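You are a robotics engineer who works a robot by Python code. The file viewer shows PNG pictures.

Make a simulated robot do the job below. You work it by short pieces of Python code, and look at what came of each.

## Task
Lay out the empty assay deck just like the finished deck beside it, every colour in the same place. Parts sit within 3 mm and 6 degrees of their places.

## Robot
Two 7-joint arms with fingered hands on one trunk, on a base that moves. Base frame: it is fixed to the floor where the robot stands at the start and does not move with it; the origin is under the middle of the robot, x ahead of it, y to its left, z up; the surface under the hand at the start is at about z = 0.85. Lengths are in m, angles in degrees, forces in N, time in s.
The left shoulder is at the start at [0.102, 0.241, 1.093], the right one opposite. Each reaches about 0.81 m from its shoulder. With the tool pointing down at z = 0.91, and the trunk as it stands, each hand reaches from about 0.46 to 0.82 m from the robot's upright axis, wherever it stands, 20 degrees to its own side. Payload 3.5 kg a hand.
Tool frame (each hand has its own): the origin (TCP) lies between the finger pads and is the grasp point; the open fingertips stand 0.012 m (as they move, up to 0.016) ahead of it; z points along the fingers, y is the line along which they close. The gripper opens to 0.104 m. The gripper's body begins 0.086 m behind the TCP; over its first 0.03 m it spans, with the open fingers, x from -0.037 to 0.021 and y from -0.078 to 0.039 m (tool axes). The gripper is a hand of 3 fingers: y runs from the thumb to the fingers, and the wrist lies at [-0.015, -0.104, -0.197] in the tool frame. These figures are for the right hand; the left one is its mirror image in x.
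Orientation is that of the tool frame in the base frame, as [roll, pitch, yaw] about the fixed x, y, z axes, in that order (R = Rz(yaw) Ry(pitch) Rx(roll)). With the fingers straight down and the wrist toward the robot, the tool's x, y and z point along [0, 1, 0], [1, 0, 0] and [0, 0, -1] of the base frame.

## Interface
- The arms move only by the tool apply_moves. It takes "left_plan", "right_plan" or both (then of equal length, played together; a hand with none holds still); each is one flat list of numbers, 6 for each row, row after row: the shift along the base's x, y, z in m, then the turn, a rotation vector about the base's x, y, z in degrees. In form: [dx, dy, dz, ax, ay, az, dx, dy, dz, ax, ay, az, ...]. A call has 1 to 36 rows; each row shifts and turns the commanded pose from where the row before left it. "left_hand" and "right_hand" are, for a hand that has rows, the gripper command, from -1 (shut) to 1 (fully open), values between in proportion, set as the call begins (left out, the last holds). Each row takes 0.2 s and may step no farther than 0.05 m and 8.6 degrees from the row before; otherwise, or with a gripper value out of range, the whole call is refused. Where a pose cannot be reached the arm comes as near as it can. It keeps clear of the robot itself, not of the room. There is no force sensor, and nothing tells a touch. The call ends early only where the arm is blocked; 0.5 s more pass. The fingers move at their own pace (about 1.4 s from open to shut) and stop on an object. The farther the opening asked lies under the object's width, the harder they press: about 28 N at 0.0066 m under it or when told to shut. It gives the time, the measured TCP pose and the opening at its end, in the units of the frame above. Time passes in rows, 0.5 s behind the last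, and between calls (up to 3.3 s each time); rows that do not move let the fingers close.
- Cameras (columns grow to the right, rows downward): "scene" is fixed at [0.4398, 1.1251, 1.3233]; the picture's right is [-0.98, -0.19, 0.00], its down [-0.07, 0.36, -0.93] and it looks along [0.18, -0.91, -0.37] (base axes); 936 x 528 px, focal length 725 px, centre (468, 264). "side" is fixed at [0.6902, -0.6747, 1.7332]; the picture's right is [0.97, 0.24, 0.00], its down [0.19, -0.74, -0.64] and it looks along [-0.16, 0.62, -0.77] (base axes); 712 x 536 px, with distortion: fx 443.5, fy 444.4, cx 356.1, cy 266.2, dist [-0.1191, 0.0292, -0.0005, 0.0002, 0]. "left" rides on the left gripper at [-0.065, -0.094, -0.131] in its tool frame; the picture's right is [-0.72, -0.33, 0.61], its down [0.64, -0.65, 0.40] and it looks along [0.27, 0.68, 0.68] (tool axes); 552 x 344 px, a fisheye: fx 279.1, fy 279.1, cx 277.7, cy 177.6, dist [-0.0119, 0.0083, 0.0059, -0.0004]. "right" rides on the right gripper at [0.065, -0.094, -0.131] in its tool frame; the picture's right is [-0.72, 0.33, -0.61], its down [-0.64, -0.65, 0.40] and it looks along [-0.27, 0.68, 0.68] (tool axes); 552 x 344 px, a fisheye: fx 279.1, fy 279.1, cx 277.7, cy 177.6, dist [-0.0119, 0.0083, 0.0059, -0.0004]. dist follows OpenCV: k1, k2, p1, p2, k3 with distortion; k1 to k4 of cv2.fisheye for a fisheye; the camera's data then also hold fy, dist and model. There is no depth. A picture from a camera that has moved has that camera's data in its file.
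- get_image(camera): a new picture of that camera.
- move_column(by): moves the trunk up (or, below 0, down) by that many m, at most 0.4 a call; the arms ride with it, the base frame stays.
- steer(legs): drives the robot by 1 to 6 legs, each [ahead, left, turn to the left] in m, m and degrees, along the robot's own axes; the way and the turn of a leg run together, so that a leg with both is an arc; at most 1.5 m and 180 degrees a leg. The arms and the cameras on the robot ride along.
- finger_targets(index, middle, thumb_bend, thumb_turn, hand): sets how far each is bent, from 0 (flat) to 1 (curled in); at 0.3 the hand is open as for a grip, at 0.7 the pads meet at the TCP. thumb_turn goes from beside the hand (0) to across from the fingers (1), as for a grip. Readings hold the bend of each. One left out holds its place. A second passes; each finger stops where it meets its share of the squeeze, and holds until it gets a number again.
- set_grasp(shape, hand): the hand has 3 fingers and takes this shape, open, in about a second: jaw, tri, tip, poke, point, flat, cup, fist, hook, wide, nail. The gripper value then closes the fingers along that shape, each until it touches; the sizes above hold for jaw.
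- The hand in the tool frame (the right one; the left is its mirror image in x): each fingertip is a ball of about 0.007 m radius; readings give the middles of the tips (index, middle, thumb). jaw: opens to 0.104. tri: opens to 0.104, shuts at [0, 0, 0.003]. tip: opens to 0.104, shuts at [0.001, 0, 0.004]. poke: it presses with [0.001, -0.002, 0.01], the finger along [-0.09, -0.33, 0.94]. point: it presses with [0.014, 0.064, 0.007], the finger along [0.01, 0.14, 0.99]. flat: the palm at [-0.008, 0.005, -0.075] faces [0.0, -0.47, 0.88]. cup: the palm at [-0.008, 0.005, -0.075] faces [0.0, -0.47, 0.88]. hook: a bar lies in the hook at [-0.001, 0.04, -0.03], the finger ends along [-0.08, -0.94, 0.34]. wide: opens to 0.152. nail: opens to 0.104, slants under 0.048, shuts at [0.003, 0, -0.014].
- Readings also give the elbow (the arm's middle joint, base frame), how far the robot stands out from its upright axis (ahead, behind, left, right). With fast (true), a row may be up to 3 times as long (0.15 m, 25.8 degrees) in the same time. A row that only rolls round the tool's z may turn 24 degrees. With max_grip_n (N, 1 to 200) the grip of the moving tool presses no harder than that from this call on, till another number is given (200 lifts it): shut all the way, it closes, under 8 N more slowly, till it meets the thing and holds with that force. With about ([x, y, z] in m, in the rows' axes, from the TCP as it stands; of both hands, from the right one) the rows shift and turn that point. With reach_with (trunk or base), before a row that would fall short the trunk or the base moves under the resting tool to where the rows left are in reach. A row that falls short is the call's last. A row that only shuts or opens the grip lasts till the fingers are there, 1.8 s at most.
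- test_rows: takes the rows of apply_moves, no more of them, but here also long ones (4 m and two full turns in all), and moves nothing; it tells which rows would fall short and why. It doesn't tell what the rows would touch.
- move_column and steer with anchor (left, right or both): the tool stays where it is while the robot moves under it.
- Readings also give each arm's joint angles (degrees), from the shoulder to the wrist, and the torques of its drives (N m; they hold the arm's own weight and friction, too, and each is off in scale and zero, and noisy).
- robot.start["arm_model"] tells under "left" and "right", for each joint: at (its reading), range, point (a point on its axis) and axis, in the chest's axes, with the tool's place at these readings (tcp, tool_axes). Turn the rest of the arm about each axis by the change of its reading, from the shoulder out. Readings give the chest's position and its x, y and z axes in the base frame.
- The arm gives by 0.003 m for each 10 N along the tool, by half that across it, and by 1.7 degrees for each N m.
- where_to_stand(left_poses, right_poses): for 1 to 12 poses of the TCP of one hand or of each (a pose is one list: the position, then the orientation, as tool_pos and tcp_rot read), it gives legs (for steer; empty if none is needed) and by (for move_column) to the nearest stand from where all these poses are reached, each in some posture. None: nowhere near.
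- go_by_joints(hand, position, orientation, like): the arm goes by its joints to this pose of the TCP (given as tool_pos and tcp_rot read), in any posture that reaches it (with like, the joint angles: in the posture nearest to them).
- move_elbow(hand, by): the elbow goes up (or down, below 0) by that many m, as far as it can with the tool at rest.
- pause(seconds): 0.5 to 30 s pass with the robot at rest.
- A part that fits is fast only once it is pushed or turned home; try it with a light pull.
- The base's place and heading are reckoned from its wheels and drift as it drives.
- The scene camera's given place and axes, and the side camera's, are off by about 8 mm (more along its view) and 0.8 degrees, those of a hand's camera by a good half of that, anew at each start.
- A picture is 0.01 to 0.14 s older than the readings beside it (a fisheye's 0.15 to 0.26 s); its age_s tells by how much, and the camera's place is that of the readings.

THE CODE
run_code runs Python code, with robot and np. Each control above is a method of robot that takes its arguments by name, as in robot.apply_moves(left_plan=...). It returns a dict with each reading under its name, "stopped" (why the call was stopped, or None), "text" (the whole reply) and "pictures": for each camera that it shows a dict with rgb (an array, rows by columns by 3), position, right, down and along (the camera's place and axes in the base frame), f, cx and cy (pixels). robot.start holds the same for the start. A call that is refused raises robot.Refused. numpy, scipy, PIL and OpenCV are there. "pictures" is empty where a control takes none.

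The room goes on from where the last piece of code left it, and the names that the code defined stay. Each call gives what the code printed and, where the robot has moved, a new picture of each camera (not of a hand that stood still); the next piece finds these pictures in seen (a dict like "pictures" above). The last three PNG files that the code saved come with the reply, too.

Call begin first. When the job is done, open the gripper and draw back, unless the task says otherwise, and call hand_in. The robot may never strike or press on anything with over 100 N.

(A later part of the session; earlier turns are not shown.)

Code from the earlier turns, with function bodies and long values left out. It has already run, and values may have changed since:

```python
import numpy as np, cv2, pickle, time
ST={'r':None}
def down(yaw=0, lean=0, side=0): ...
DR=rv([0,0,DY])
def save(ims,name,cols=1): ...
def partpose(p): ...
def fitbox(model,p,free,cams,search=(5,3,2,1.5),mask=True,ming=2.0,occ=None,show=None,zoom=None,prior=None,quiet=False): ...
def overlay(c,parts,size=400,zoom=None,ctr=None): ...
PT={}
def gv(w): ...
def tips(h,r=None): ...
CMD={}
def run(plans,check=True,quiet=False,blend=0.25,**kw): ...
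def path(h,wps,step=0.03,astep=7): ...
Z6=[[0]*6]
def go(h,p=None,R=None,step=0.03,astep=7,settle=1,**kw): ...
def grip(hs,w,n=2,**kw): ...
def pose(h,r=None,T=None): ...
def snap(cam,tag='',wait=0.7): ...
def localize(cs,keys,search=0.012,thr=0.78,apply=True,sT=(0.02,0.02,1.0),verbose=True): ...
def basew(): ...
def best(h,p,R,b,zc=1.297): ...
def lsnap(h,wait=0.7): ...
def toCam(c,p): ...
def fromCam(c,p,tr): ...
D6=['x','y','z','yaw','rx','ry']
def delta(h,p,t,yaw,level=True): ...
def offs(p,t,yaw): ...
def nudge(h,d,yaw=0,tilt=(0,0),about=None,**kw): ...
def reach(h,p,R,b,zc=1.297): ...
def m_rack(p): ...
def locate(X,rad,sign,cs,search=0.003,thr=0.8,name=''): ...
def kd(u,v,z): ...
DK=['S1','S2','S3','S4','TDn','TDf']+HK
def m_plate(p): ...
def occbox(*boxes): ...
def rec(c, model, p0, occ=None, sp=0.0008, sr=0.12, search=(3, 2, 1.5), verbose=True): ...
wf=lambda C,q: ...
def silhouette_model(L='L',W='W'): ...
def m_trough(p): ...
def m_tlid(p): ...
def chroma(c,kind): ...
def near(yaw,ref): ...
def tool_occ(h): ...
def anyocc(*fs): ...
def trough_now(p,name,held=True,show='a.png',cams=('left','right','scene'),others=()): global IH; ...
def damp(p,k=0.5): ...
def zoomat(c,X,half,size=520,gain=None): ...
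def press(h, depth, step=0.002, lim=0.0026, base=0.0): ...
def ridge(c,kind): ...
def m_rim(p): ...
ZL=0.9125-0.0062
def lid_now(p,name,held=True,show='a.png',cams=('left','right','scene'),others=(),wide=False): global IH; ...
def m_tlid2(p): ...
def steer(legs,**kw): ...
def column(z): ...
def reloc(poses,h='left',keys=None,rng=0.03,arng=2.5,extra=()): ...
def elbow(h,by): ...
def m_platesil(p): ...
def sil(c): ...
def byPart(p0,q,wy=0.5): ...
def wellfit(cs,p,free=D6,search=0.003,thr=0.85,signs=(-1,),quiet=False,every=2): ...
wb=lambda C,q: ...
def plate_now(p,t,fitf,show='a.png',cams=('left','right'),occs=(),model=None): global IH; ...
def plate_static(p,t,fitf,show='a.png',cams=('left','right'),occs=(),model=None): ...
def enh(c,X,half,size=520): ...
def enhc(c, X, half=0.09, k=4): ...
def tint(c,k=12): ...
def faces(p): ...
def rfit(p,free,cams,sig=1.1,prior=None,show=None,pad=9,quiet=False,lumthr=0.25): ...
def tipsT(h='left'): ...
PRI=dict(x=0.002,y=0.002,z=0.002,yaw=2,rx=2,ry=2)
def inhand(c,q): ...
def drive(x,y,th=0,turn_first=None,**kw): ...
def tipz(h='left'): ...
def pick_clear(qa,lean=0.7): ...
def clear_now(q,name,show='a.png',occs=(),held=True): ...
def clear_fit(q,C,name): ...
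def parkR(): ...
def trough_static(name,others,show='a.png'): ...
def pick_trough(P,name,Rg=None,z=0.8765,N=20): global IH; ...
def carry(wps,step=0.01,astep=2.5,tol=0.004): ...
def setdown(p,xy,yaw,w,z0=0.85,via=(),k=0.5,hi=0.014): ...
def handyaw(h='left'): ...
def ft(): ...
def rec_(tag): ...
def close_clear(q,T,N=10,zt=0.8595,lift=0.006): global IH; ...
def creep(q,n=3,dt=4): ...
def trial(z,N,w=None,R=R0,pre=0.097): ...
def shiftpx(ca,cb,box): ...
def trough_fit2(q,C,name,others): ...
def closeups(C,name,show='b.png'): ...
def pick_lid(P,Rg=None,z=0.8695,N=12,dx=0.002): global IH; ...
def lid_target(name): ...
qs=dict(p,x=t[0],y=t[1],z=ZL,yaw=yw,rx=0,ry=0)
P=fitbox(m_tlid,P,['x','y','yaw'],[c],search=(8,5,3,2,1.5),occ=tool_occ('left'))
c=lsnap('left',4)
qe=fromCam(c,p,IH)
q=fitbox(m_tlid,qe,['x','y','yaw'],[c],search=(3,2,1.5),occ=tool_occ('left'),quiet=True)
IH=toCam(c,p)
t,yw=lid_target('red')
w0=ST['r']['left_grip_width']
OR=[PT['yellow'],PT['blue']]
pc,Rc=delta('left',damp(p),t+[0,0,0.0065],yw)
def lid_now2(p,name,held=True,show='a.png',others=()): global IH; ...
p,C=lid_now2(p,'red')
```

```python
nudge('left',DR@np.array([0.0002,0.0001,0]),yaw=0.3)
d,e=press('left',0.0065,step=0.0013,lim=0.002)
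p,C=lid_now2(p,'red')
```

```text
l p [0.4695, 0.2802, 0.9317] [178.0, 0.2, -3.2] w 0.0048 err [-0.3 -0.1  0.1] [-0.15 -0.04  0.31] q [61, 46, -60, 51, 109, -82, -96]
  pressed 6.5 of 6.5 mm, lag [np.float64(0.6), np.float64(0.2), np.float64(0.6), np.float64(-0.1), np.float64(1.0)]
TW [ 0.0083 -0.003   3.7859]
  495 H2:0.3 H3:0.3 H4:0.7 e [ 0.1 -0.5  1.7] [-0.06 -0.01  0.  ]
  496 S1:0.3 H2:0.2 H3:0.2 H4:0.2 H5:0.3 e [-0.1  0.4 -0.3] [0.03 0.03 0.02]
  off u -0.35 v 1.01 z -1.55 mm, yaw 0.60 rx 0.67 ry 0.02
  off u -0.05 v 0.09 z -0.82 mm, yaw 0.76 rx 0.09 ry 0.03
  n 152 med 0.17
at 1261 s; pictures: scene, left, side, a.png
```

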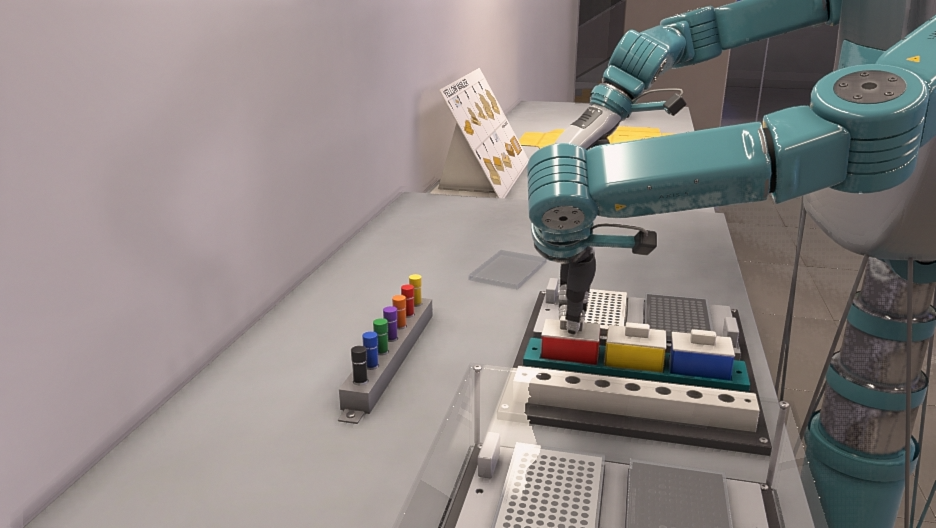

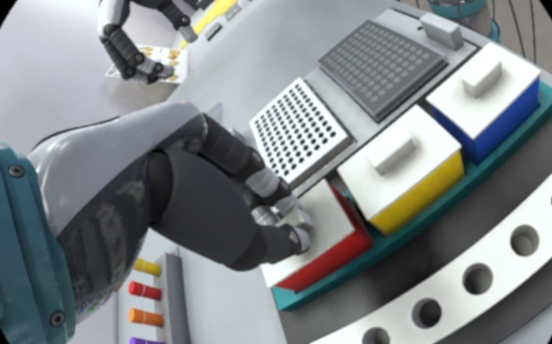

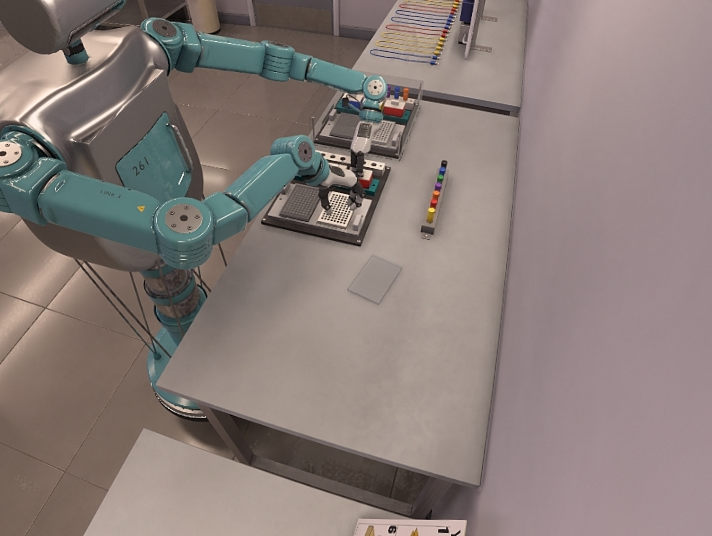

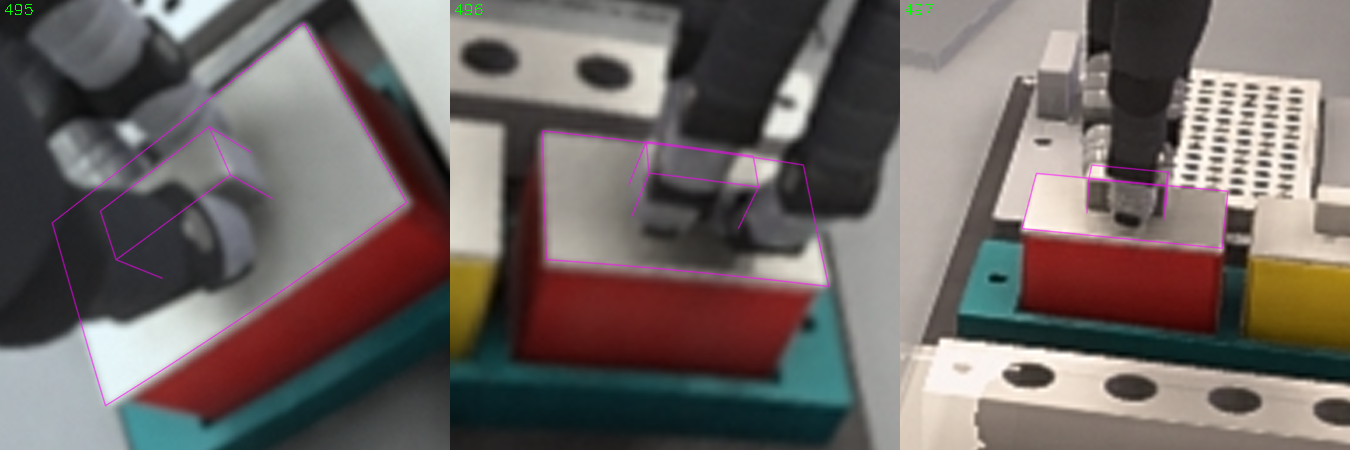

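```python
grip('left',0.028,n=4); nudge('left',[0,0,0.03],step=0.006)
qs=dict(p,x=t[0],y=t[1],z=ZL,yaw=yw,rx=0,ry=0)
go('left',[0.465,0.33,0.985],down(-85))
PT['lid3'],C=lid_now2(qs,'red',held=False,show='b.png')
go('right',[0.45,-0.21,1.0],down(25),quiet=True)
B=PT['clearB']
go('left',[0.52,0.15,0.99],down(-40),left_hand=1.0); go('left',[0.555,0.05,0.945],down(-18))
c1=lsnap('left'); cR=lsnap('right',0)
qb=rfit(B,['x','y','yaw'],[c1,cR],sig=1.3)
def pick_clear(qa,lean=1.2):
    Rg=down(qa['yaw']-90,lean); pg=np.array([qa['x'],qa['y'],0.0])-0.0015*Rg[:,0]
    go('left',[pg[0],pg[1],0.90],Rg,left_hand=gv(0.102)); go('left',[pg[0],pg[1],0.872],Rg,step=0.01)
    c=lsnap('left'); q=rfit(qa,['x','y','yaw'],[c],sig=1.3); t,R=partpose(q); T=(tips('left')-t)@R
    print('tips in lid frame',np.round(T*1000,1).tolist()); return q,T
q,T=pick_clear(qb)
```

```text
l p [0.4693, 0.281, 0.9257] [178.0, 0.2, -3.2] w 0.0286 err [-0.6  0.7  0.6] [-0.15 -0.04  0.31] q [60, 45, -60, 50, 109, -82, -97]
l p [0.47, 0.2803, 0.9555] [178.0, 0.2, -3.2] w 0.0286 err [0.2 0.  0.4] [-0.15 -0.04  0.31] q [64, 49, -63, 55, 111, -82, -93]
l p [0.4781, 0.302, 0.9854] [179.7, -0.1, 1.3] w 0.0286 err [0.3 0.1 0.4] [-0.29 -0.13  0.1 ] q [66, 51, -62, 56, 110, -83, -88]
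TW [ 0.0083 -0.0027  3.7896]
  498 H1:0.3 H2:0.2 H3:0.2 H4:0.5 H5:0.2 H6:0.3 Hf:0.2 e [ 0.2 -0.1 -0.4] [-0.   -0.   -0.05]
  499 S1:0.2 H2:0.2 H3:0.1 H4:0.3 H5:0.3 H6:0.2 Hf:0.1 e [-0.1  0.3 -0.3] [-0.    0.05  0.02]
  off u -0.65 v 0.56 z 0.00 mm, yaw 0.96 rx 0.00 ry 0.00
  off u -0.22 v -0.13 z -0.22 mm, yaw 1.07 rx -0.06 ry -0.03
  n 181 med 0.13
l p [0.5211, 0.1171, 0.991] [179.7, 0.2, 46.4] w 0.0981 err [ 0.4 -1.6  1. ] [-0.35 -0.1   0.2 ] q [67, 44, -71, 88, 72, -52, -1]
l p [0.5482, 0.017, 0.9441] [-179.8, 0.0, 68.5] w 0.0981 err [-0.9  0.4 -0.9] [0.06 0.19 0.3 ] q [66, 24, -74, 78, 42, -57, 39]
{'x': 0.5803, 'y': -0.0106, 'yaw': 74.75} rms 0.668 it 13
l p [0.5697, -0.0466, 0.9013] [179.0, -0.2, 70.7] w 0.0935 err [-0.1  0.4  1.3] [ 0.25  0.14 -0.25] q [64, 9, -75, 57, 36, -50, 41]
l p [0.5686, -0.0466, 0.8733] [179.0, -0.2, 70.7] w 0.0935 err [-1.2  0.3  1.3] [ 0.25  0.14 -0.25] q [62, 6, -76, 51, 35, -46, 40]
{'x': 0.5799, 'y': -0.0104, 'yaw': 74.33} rms 0.648 it 8
tips in lid frame [[-7.3, -56.2, 21.3], [9.2, -56.4, 20.4], [-1.8, 59.7, 20.4]]
at 1279 s; pictures: scene, right, left, side, b.png
```

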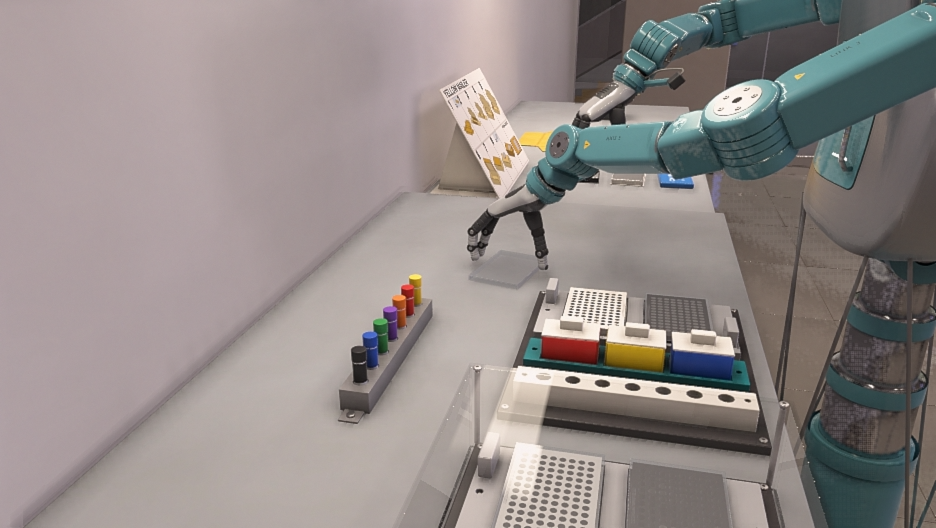

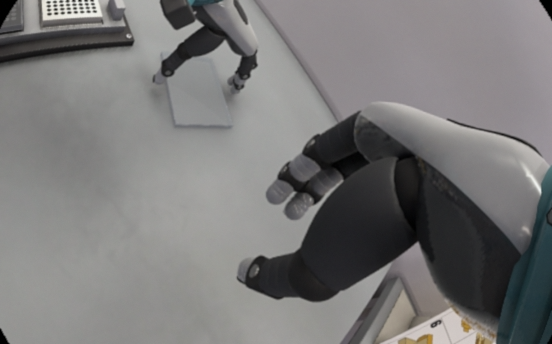

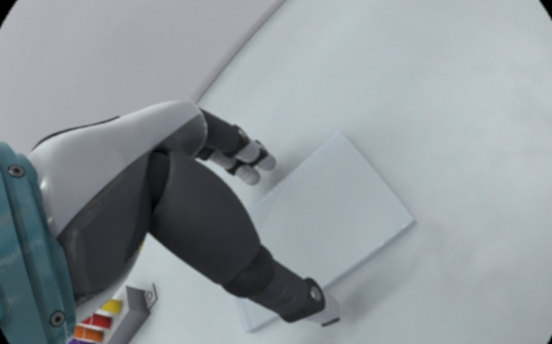

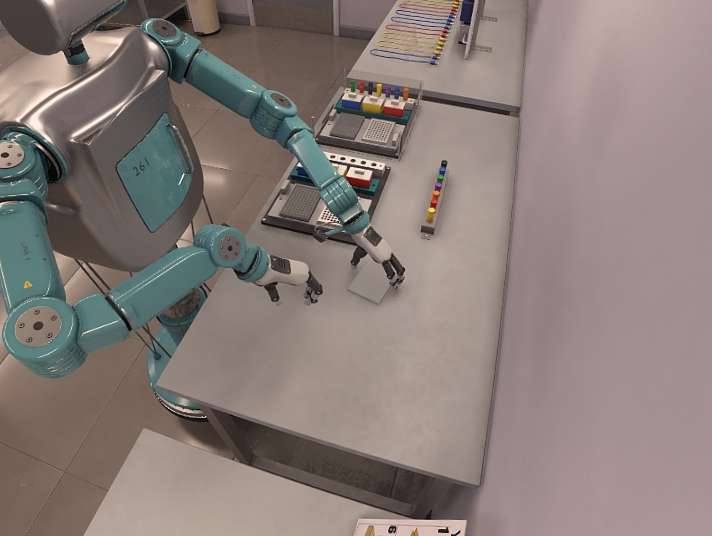

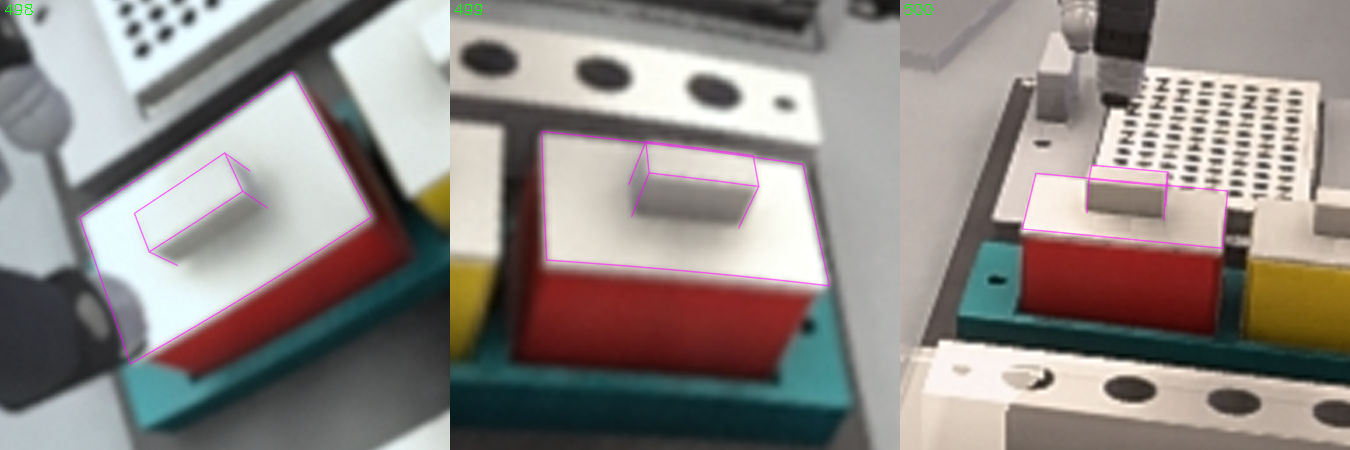

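```python
import inspect
qB,c6=close_clear(q,T,N=10,zt=0.862)
print(*ft()); creep(qB,3)
```

```text
l p [0.57, -0.0476, 0.863] [179.0, -0.1, 70.7] w 0.0935 err [-1. -1.  0.] [ 0.09  0.13 -0.19] q [61, 5, -76, 48, 35, -44, 38]
l p [0.5707, -0.0464, 0.8622] [179.0, -0.2, 70.7] w 0.0935 err [-0.3  0.2  0.2] [ 0.18  0.1  -0.19] q [61, 5, -76, 48, 35, -44, 38]
[10.2  9.3  9.3]
l p [0.5707, -0.0467, 0.8624] [179.0, -0.2, 70.7] w 0.0851 err [-0.3 -0.1  0.4] [ 0.18  0.1  -0.19] q [61, 5, -76, 48, 35, -44, 38]
0.0851 [[-6.4, 49.0, 3.9], [10.7, 48.7, 4.0], [-1.0, -49.8, 3.0]] [0.38, 0.38, 0.37, 0.98] [9.3 9.3 8.5]
{'x': 0.5815, 'y': -0.0115, 'yaw': 74.39} rms 0.743 it 13
l p [0.5709, -0.0464, 0.8677] [179.0, -0.2, 70.7] w 0.085 err [-0.1  0.2 -0.3] [ 0.18  0.1  -0.19] q [63, 6, -78, 50, 36, -44, 40]
0.085 [[-6.4, 49.0, 3.9], [10.7, 48.7, 4.0], [0.3, -49.6, 3.0]] [0.38, 0.38, 0.37, 0.98]
  dx 0.5 dz -0.9 rx -0.4 ry 0.0 0.085 [[-6.4, 49.0, 3.9], [10.7, 48.7, 4.0], [0.3, -49.6, 3.0]] [0.38, 0.38, 0.37, 0.98]
  dx 0.6 dz -1.2 rx -0.4 ry -0.1 0.085 [[-6.4, 49.0, 3.9], [10.7, 48.7, 4.0], [0.3, -49.6, 3.0]] [0.38, 0.38, 0.37, 0.98]
  dx 0.2 dz -0.8 rx -0.1 ry 0.7 0.0849 [[-6.4, 49.0, 3.9], [10.7, 48.7, 4.0], [-0.6, -50.0, 2.3]] [0.38, 0.38, 0.37, 0.98]
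at 1296 s; pictures: scene, left, side
```

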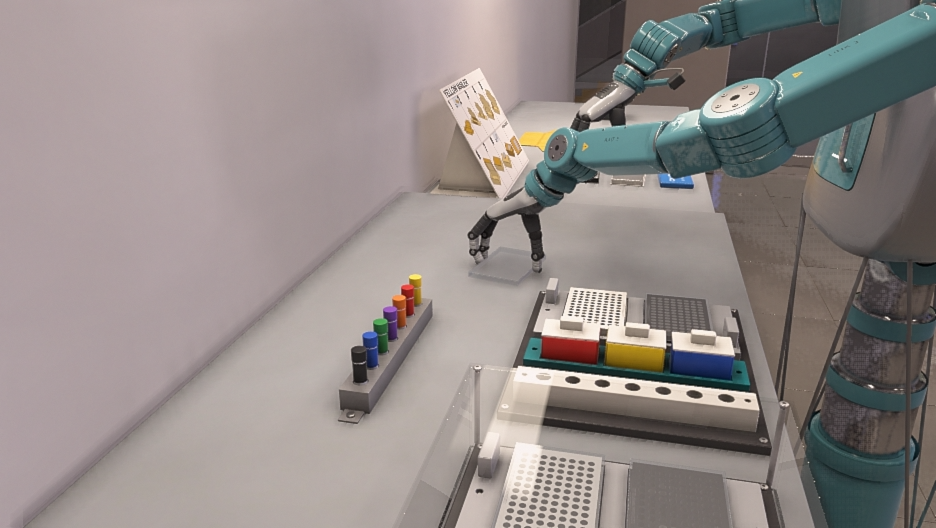

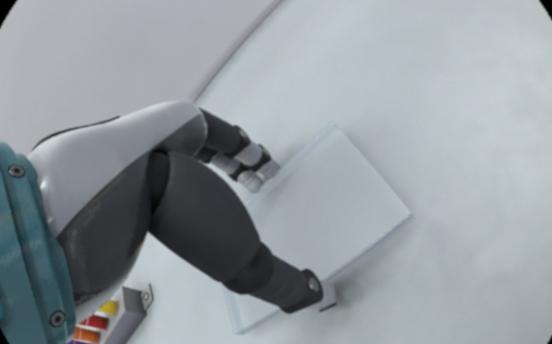

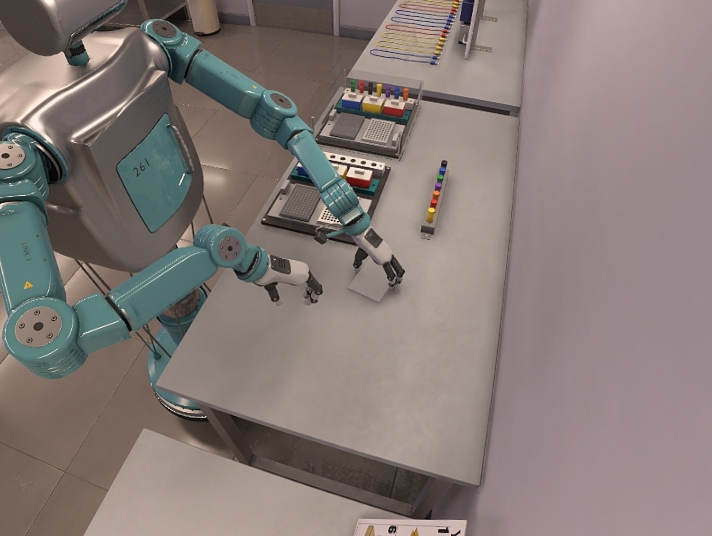

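```python
nudge('left',[0,0,0.014],step=0.003)
c=lsnap('left'); cR=lsnap('right',0)
qe=fromCam(c,qB,IH); print({k:round(qe[k],4) for k in D6})
qB2=rfit(qe,D6,[c,cR],sig=1.3,prior=PRI,show='a.png'); print(*ft())
print(pose('left')[0],handyaw(),basew())
```

```text
l p [0.5704, -0.0472, 0.8816] [179.0, -0.2, 70.7] w 0.0848 err [-0.6 -0.6 -0.4] [ 0.18  0.1  -0.19] q [63, 7, -77, 53, 36, -47, 41]
{'x': 0.5812, 'y': -0.0106, 'z': 0.8703, 'yaw': 74.5155, 'rx': -0.0414, 'ry': -0.1546}
{'x': 0.5816, 'y': -0.0102, 'z': 0.8693, 'yaw': 74.41, 'rx': -0.21, 'ry': 0.03} rms 0.771 it 13
0.0848 [[-6.1, 47.7, 4.7], [10.7, 48.7, 4.0], [0.2, -49.7, 2.9]] [0.38, 0.38, 0.38, 0.98]
[ 0.5806 -0.0123  0.8817] -15.311926182679322 [-0.0394 -0.053   0.9   ]
at 1298 s; pictures: scene, left, side, a.png
```

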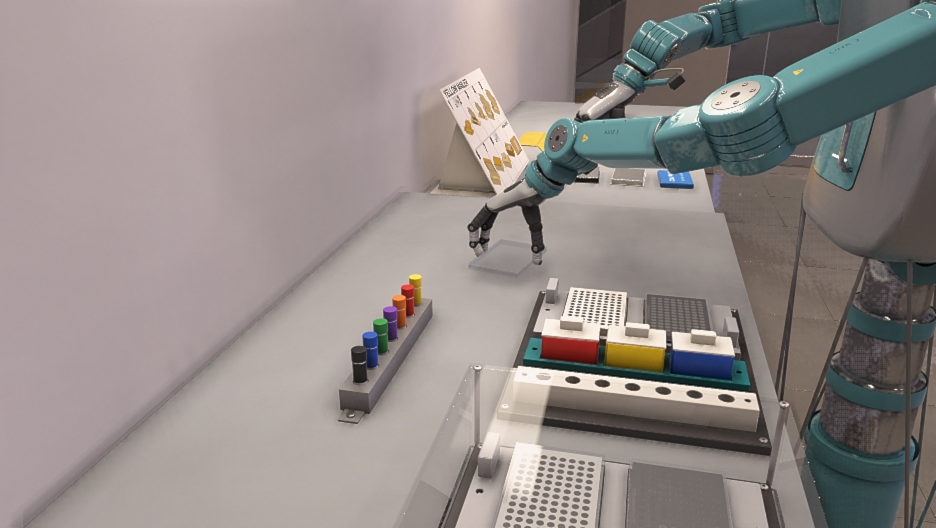

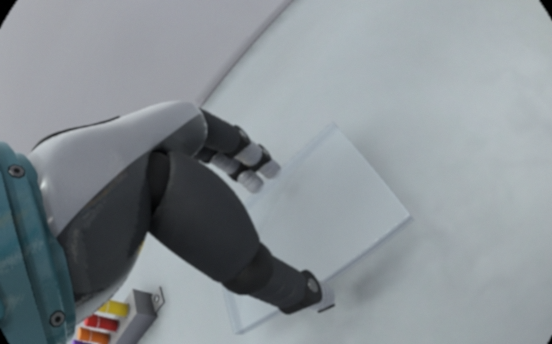

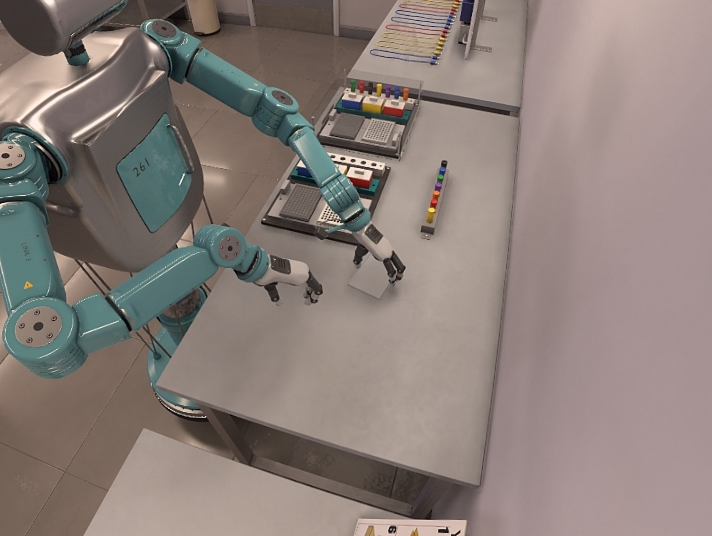

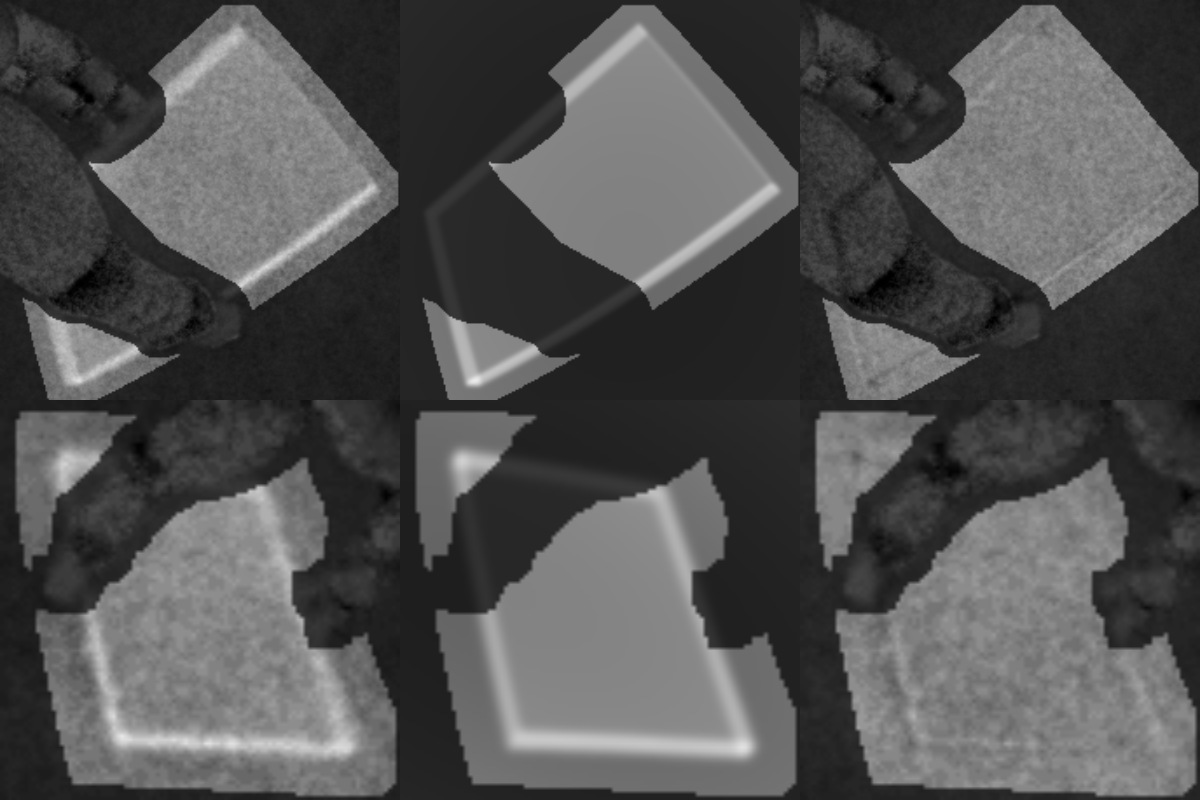

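```python
IH=toCam(c,qB2); q=qB2; P=PT['white']
tW=np.array([P['x'],P['y'],0.8757])
pH,RH=delta('left',q,tW+[0,0,0.04],P['yaw'],level=False); print(pH,handyaw())
print(reach('left',pH-[0,0,0.04],RH,basew()),best('left',pH-[0,0,0.04],RH,basew())[:3])
p0=CMD['left'][0].copy()
carry([([0.47,0.02,p0[2]],RH)],step=0.01,astep=2.0)
creep(q,1)
```

```text
[0.4337 0.179  0.9284] -15.311926182679322
0.39 [(36, [43, 49, -67, 108, 22, -61, 61]), (36, [42, 49, -65, 108, 22, -61, 60]), (36, [14, 25, -21, 108, 13, -72, 24])]
l p [0.4609, -0.0072, 0.8804] [178.8, -0.1, 83.7] w 0.0841 err [-1.4  0.4 -1.6] [ 0.05 -0.05 -0.16] q [52, 23, -77, 92, 16, -71, 70]
  dx 0.0 dz -0.7 rx 0.3 ry 0.8 0.0841 [[-6.1, 47.7, 4.7], [10.7, 48.7, 4.0], [-1.1, -49.8, 3.9]] [0.38, 0.38, 0.38, 0.98]
at 1301 s; pictures: scene, left, side
```

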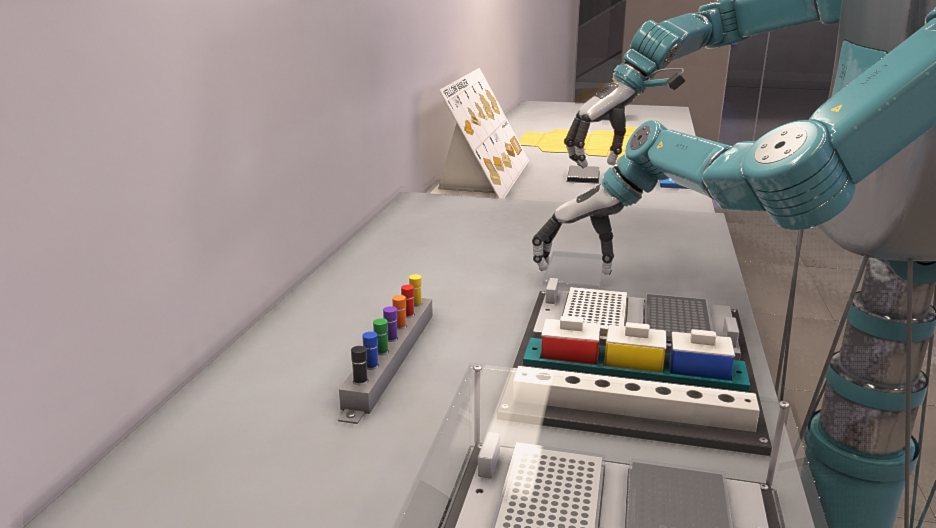

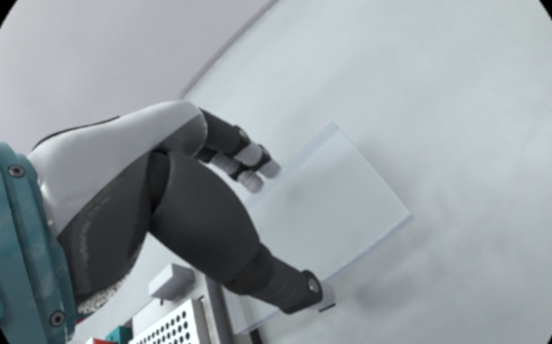

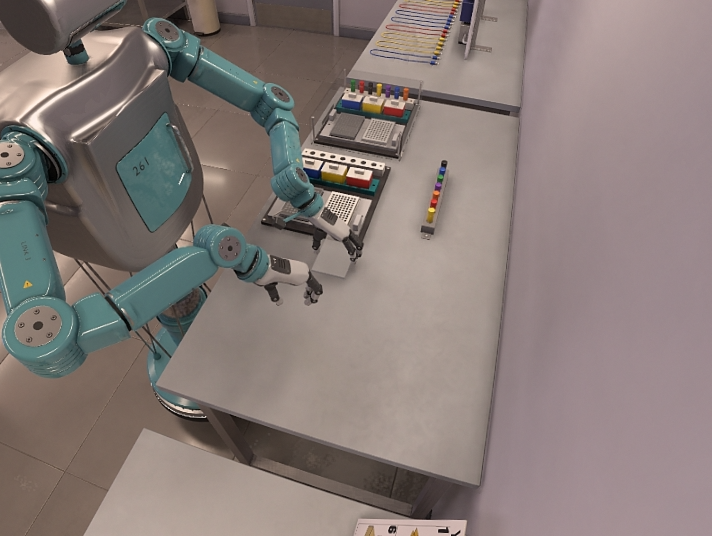

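```python
am=robot.start['arm_model']['left']; print([j['range'] for j in am['joints']] if 'joints' in am else am)
carry([([0.44,0.02,pH[2]],RH),(pH,RH)],step=0.01,astep=2.0)
go('right',[0.44,-0.04,1.0],down(35))
q,C=clear_now(q,'white'); print(*ft())
```

```text
{'at': [95.79, 75.99, -21.86, 128.6, 97.76, -115.17, 48.29], 'range': [[-66.0, 170.0], [-23.0, 147.0], [-147.0, 147.0], [2.0, 144.0], [-164.0, 164.0], [-115.0, 115.0], [-172.0, 172.0]], 'point': [[0.02, 0.1735, 0.0], [0.02, 0.2405, 0.0], [0.0418, 0.3283, 0.0022], [0.1003, 0.5306, 0.0349], [0.1156, 0.4905, 0.1182], [0.1265, 0.3626, 0.2573], [0.1688, 0.3626, 0.2222]], 'axis': [[0.0, -1.0, 0.0], [-0.1008, 0.0, 0.9949], [-0.2409, -0.9702, -0.0244], [0.9334, -0.2247, -0.2797], [-0.0575, 0.6757, -0.7349], [-0.4769, -0.6653, -0.5744], [-0.7694, -0.0001, 0.6388]], 'slides': [False, False, False, False, False, False, False], 'tcp': [0.2735, 0.3475, 0.0893], 'tool_axes': [[0.0, 1.0, 0.0001], [0.9732, 0.0, 0.23], [0.23, 0.0001, -0.9732]]}
l p [0.4322, -0.0063, 0.9282] [178.8, -0.1, 83.7] w 0.0841 err [-0.1 -0.6 -0.2] [ 0.05 -0.05 -0.16] q [54, 26, -76, 105, 18, -81, 72]
l p [0.4376, 0.1544, 0.9286] [178.7, -0.1, 84.1] w 0.0844 err [1.  1.1 0.2] [ 0.04 -0.15  0.24] q [51, 54, -72, 114, 26, -64, 65]
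r p [0.429, -0.0647, 0.9998] [-179.8, 0.1, 120.9] w 0.0395 err [ 0.6  0.9 -0.2] [-0.2   0.11 -0.3 ] q [75, 23, -86, 103, -136, 66, -129]
  rec left [-0.6  0.3  0. ] [-0.   -0.   -0.18] n 59 med 0.10
  rec right [ 0.3  0.1 -0.1] [ 0.    0.   -0.16] n 106 med 0.21
  off u 1.23 v 0.76 z 40.65 mm, yaw 0.18 rx -0.42 ry 0.02
0.0833 [[-6.1, 47.7, 4.7], [10.9, 49.5, 3.3], [-0.8, -49.0, 3.3]] [0.38, 0.38, 0.38, 0.98]
at 1309 s; pictures: scene, right, left, side, a.png
```

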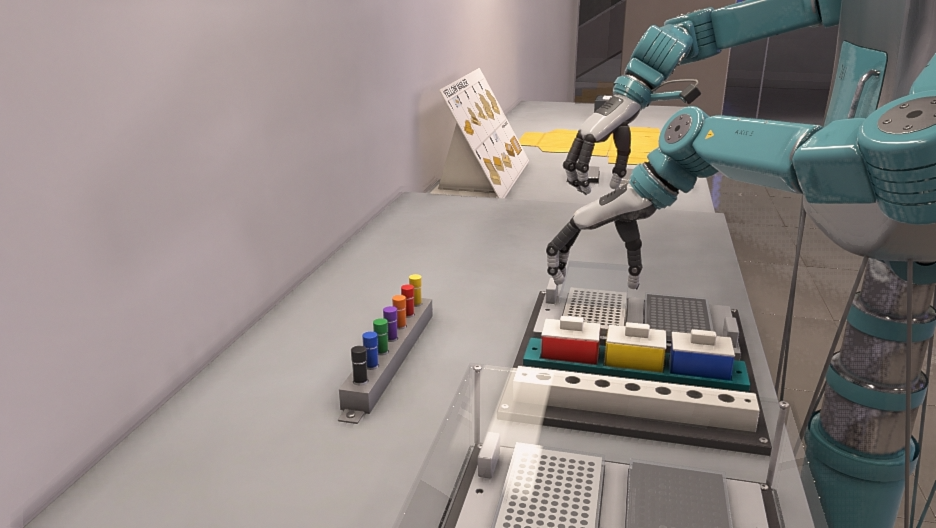

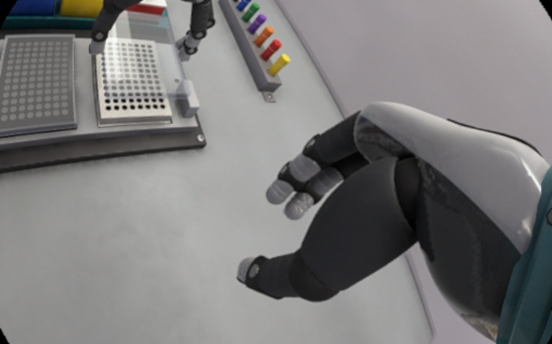

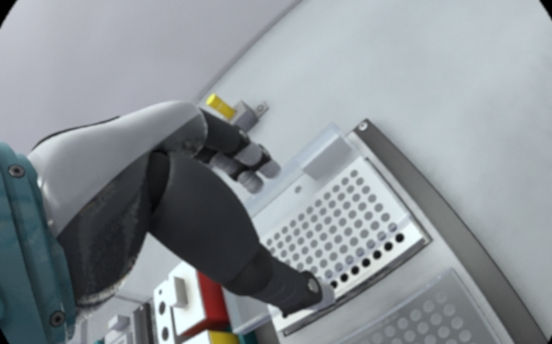

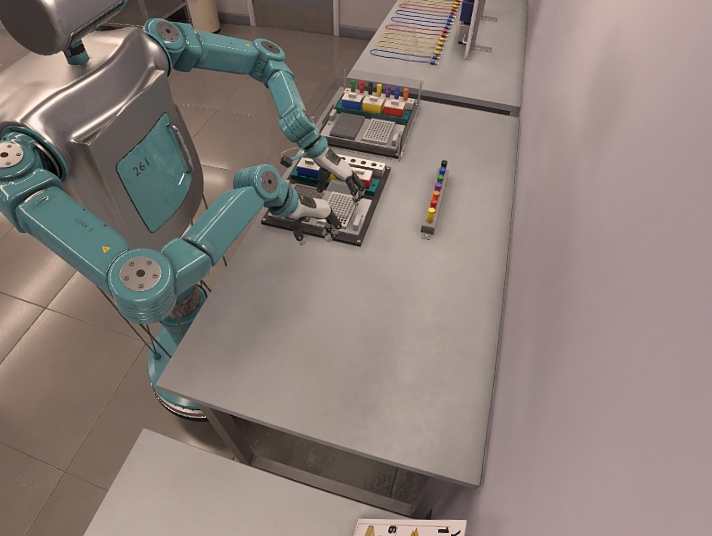

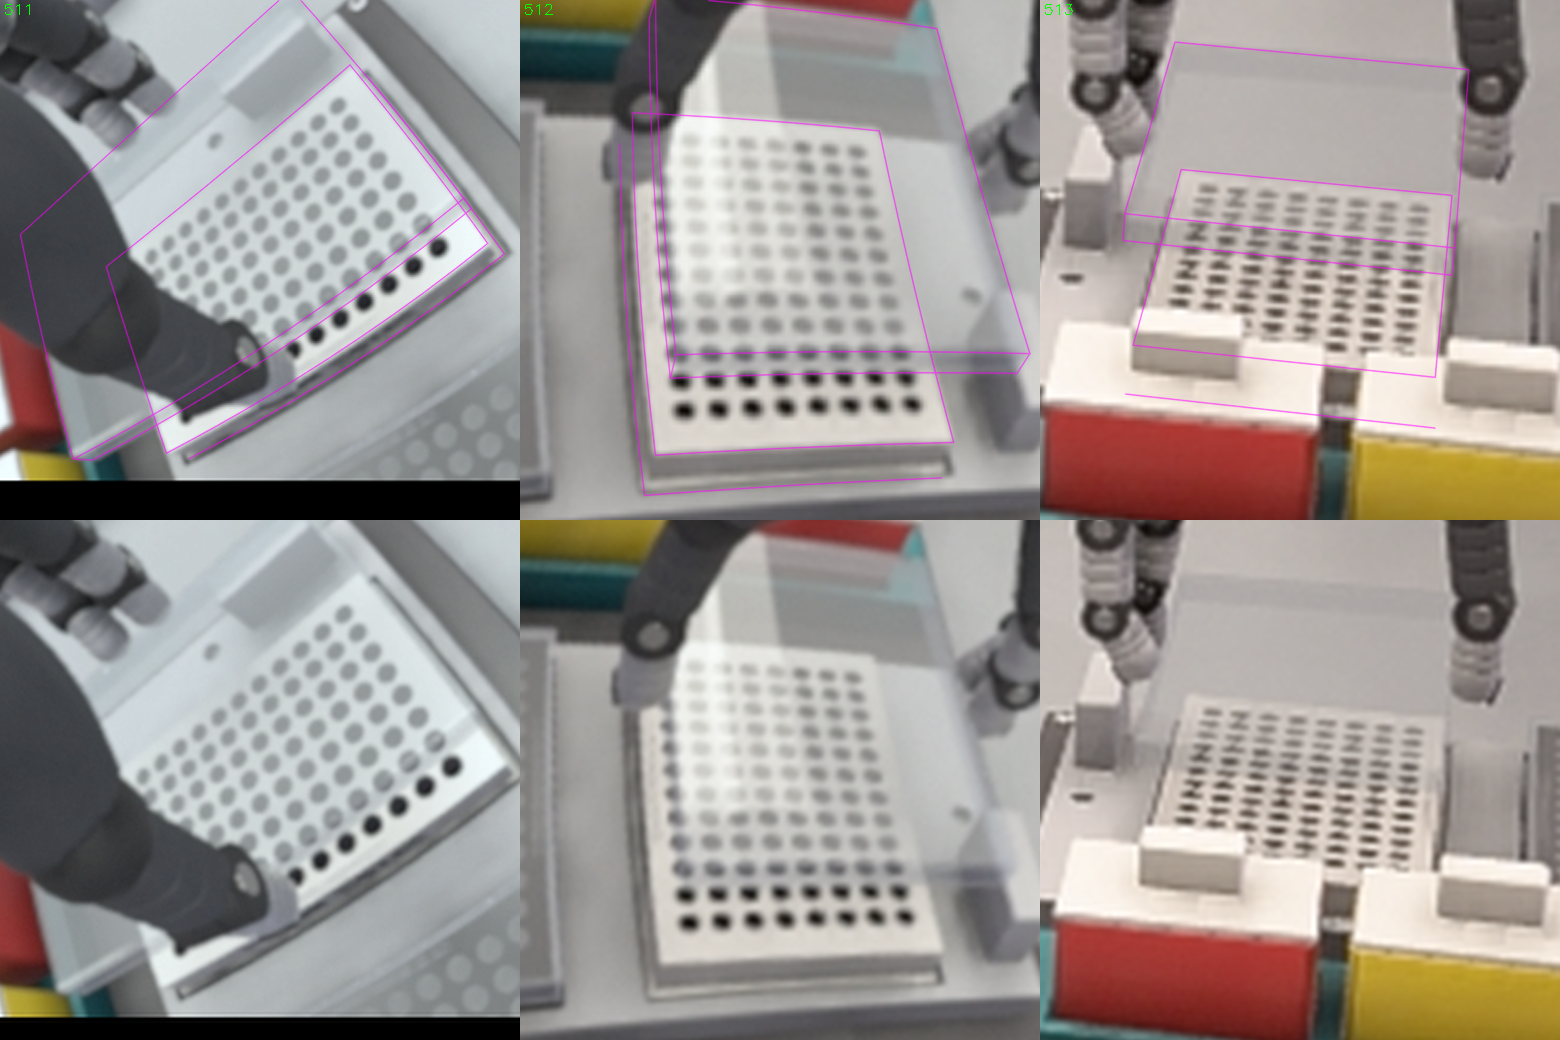

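```python
p_,R_=delta('left',q,tW+[0,0,0.015],P['yaw'],level=False)
carry([(p_,R_)],step=0.005)
q,C=clear_now(q,'white'); ql=clear_fit(q,C,'white'); print(*ft())
```

```text
l p [0.4361, 0.1528, 0.9034] [178.8, 0.0, 83.6] w 0.0833 err [ 0.6 -0.2  0.6] [-0.06 -0.01 -0.14] q [48, 52, -73, 111, 23, -61, 65]
  rec left [-1.2  0.   1.6] [-0.   -0.   -0.09] n 68 med 0.21
  rec right [ 0.6 -0.   0. ] [-0.   -0.   -0.21] n 121 med 0.30
  off u -0.66 v 0.34 z 15.91 mm, yaw -0.21 rx -0.58 ry 0.10
  off u -0.75 v 0.51 z 15.37 mm, yaw -0.06 rx 0.32 ry 0.33
  n 318 med 0.35
0.0833 [[-6.1, 47.7, 4.7], [10.9, 49.5, 3.3], [-0.8, -49.0, 3.3]] [0.38, 0.38, 0.38, 0.98]
at 1311 s; pictures: scene, left, side, a.png
```

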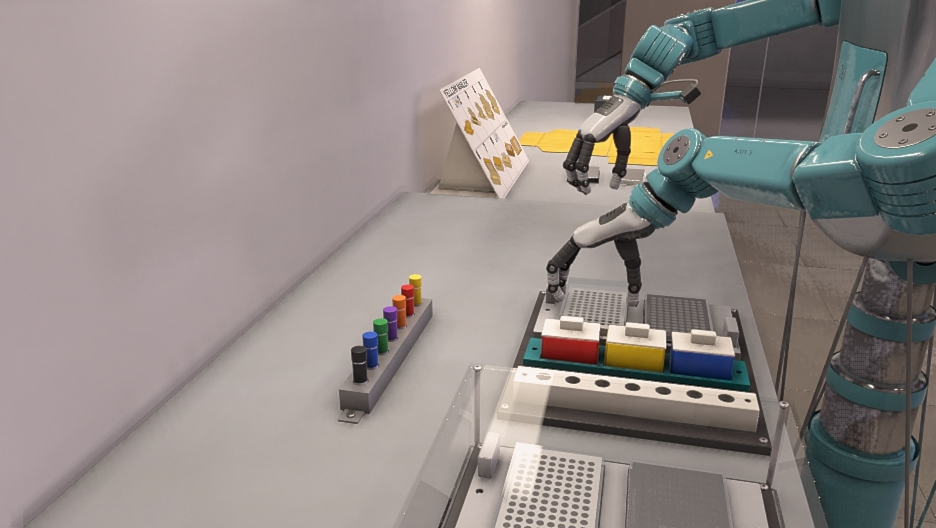

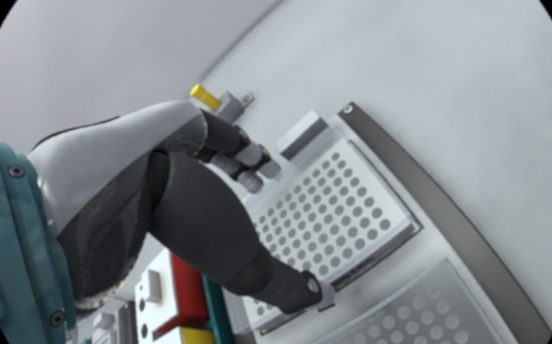

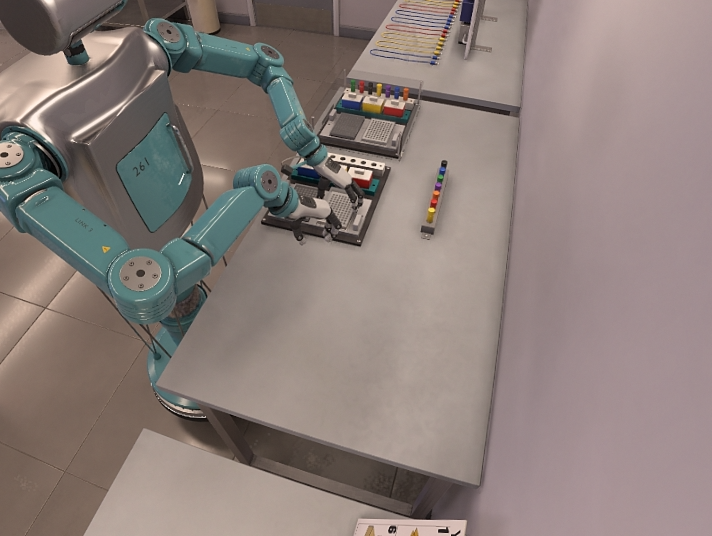

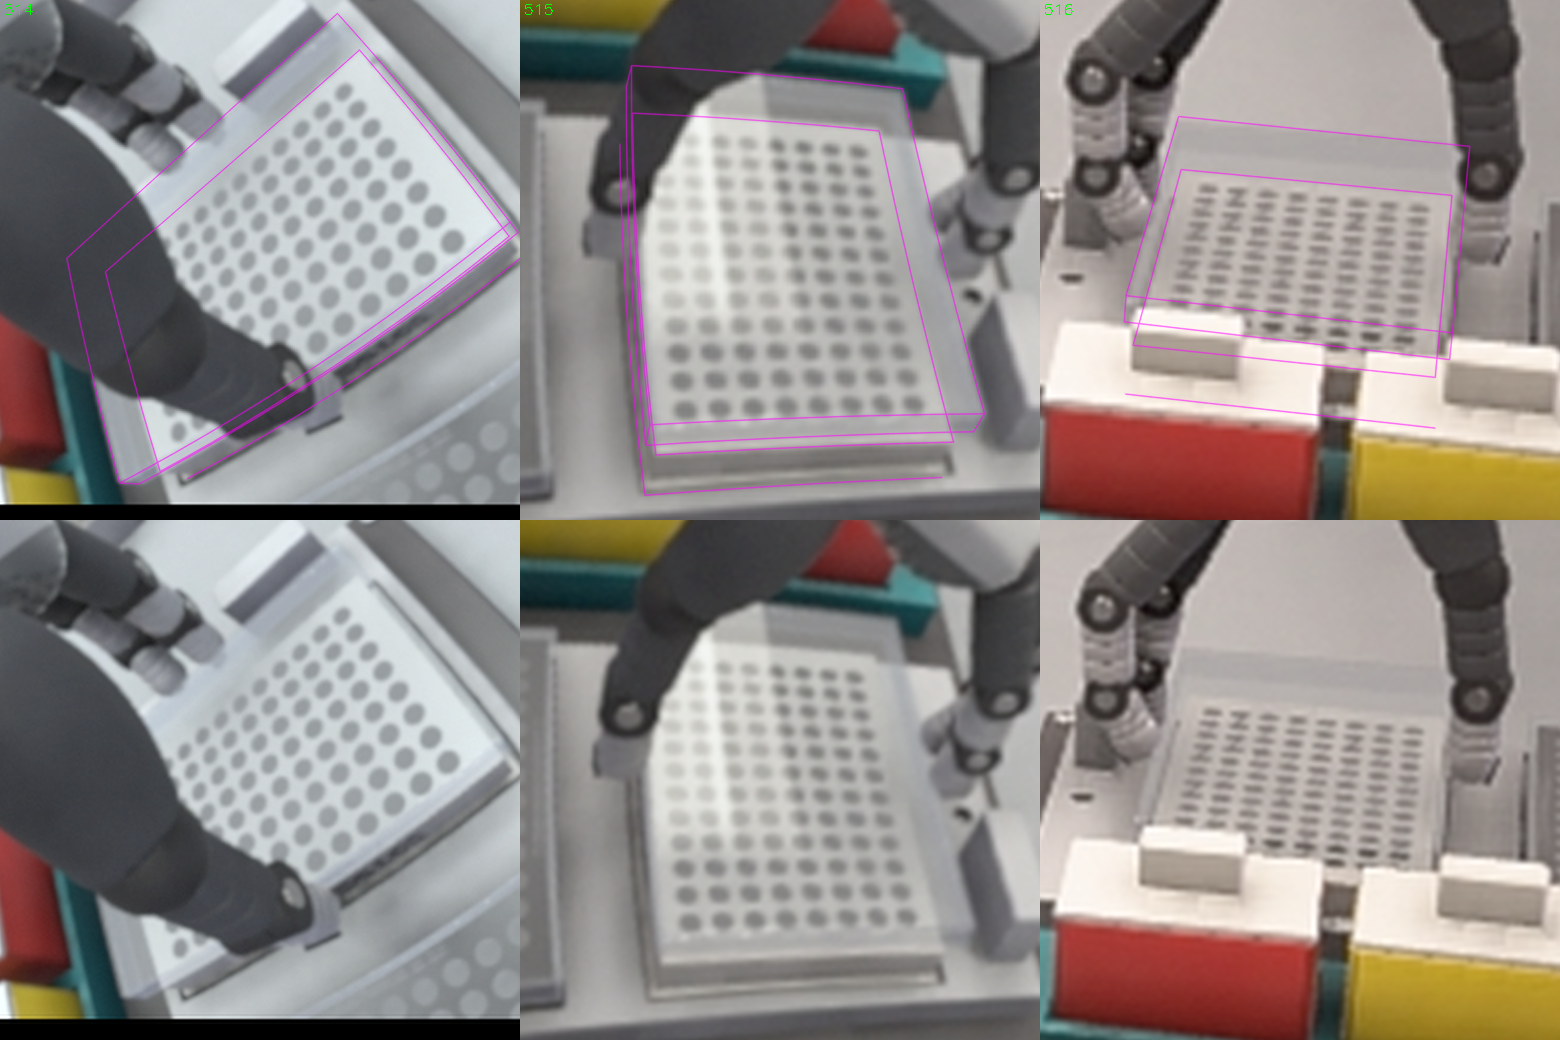

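```python
nudge('left',DR@[0.0007,-0.0004,-0.0055],yaw=0.1,step=0.003)
q,C=clear_now(q,'white'); ql=clear_fit(q,C,'white'); print(*ft())
```

```text
l p [0.4363, 0.1527, 0.8966] [178.8, 0.0, 83.6] w 0.0833 err [-0.   0.2 -0.8] [-0.05 -0.01 -0.21] q [48, 52, -73, 110, 23, -61, 65]
  rec left [-0.9  1.7  1.7] [-0.    0.   -0.11] n 102 med 0.20
  rec right [0.5 0.  0. ] [-0.   -0.   -0.16] n 119 med 0.26
  off u -0.43 v -0.69 z 10.90 mm, yaw -0.36 rx -0.48 ry 0.02
  off u 0.18 v -1.41 z 10.60 mm, yaw 0.38 rx 0.35 ry -1.00
  n 302 med 0.38
0.0833 [[-6.1, 47.7, 4.7], [10.9, 49.5, 3.3], [-0.8, -49.0, 3.3]] [0.38, 0.38, 0.38, 0.98]
at 1313 s; pictures: scene, left, side, a.png
```

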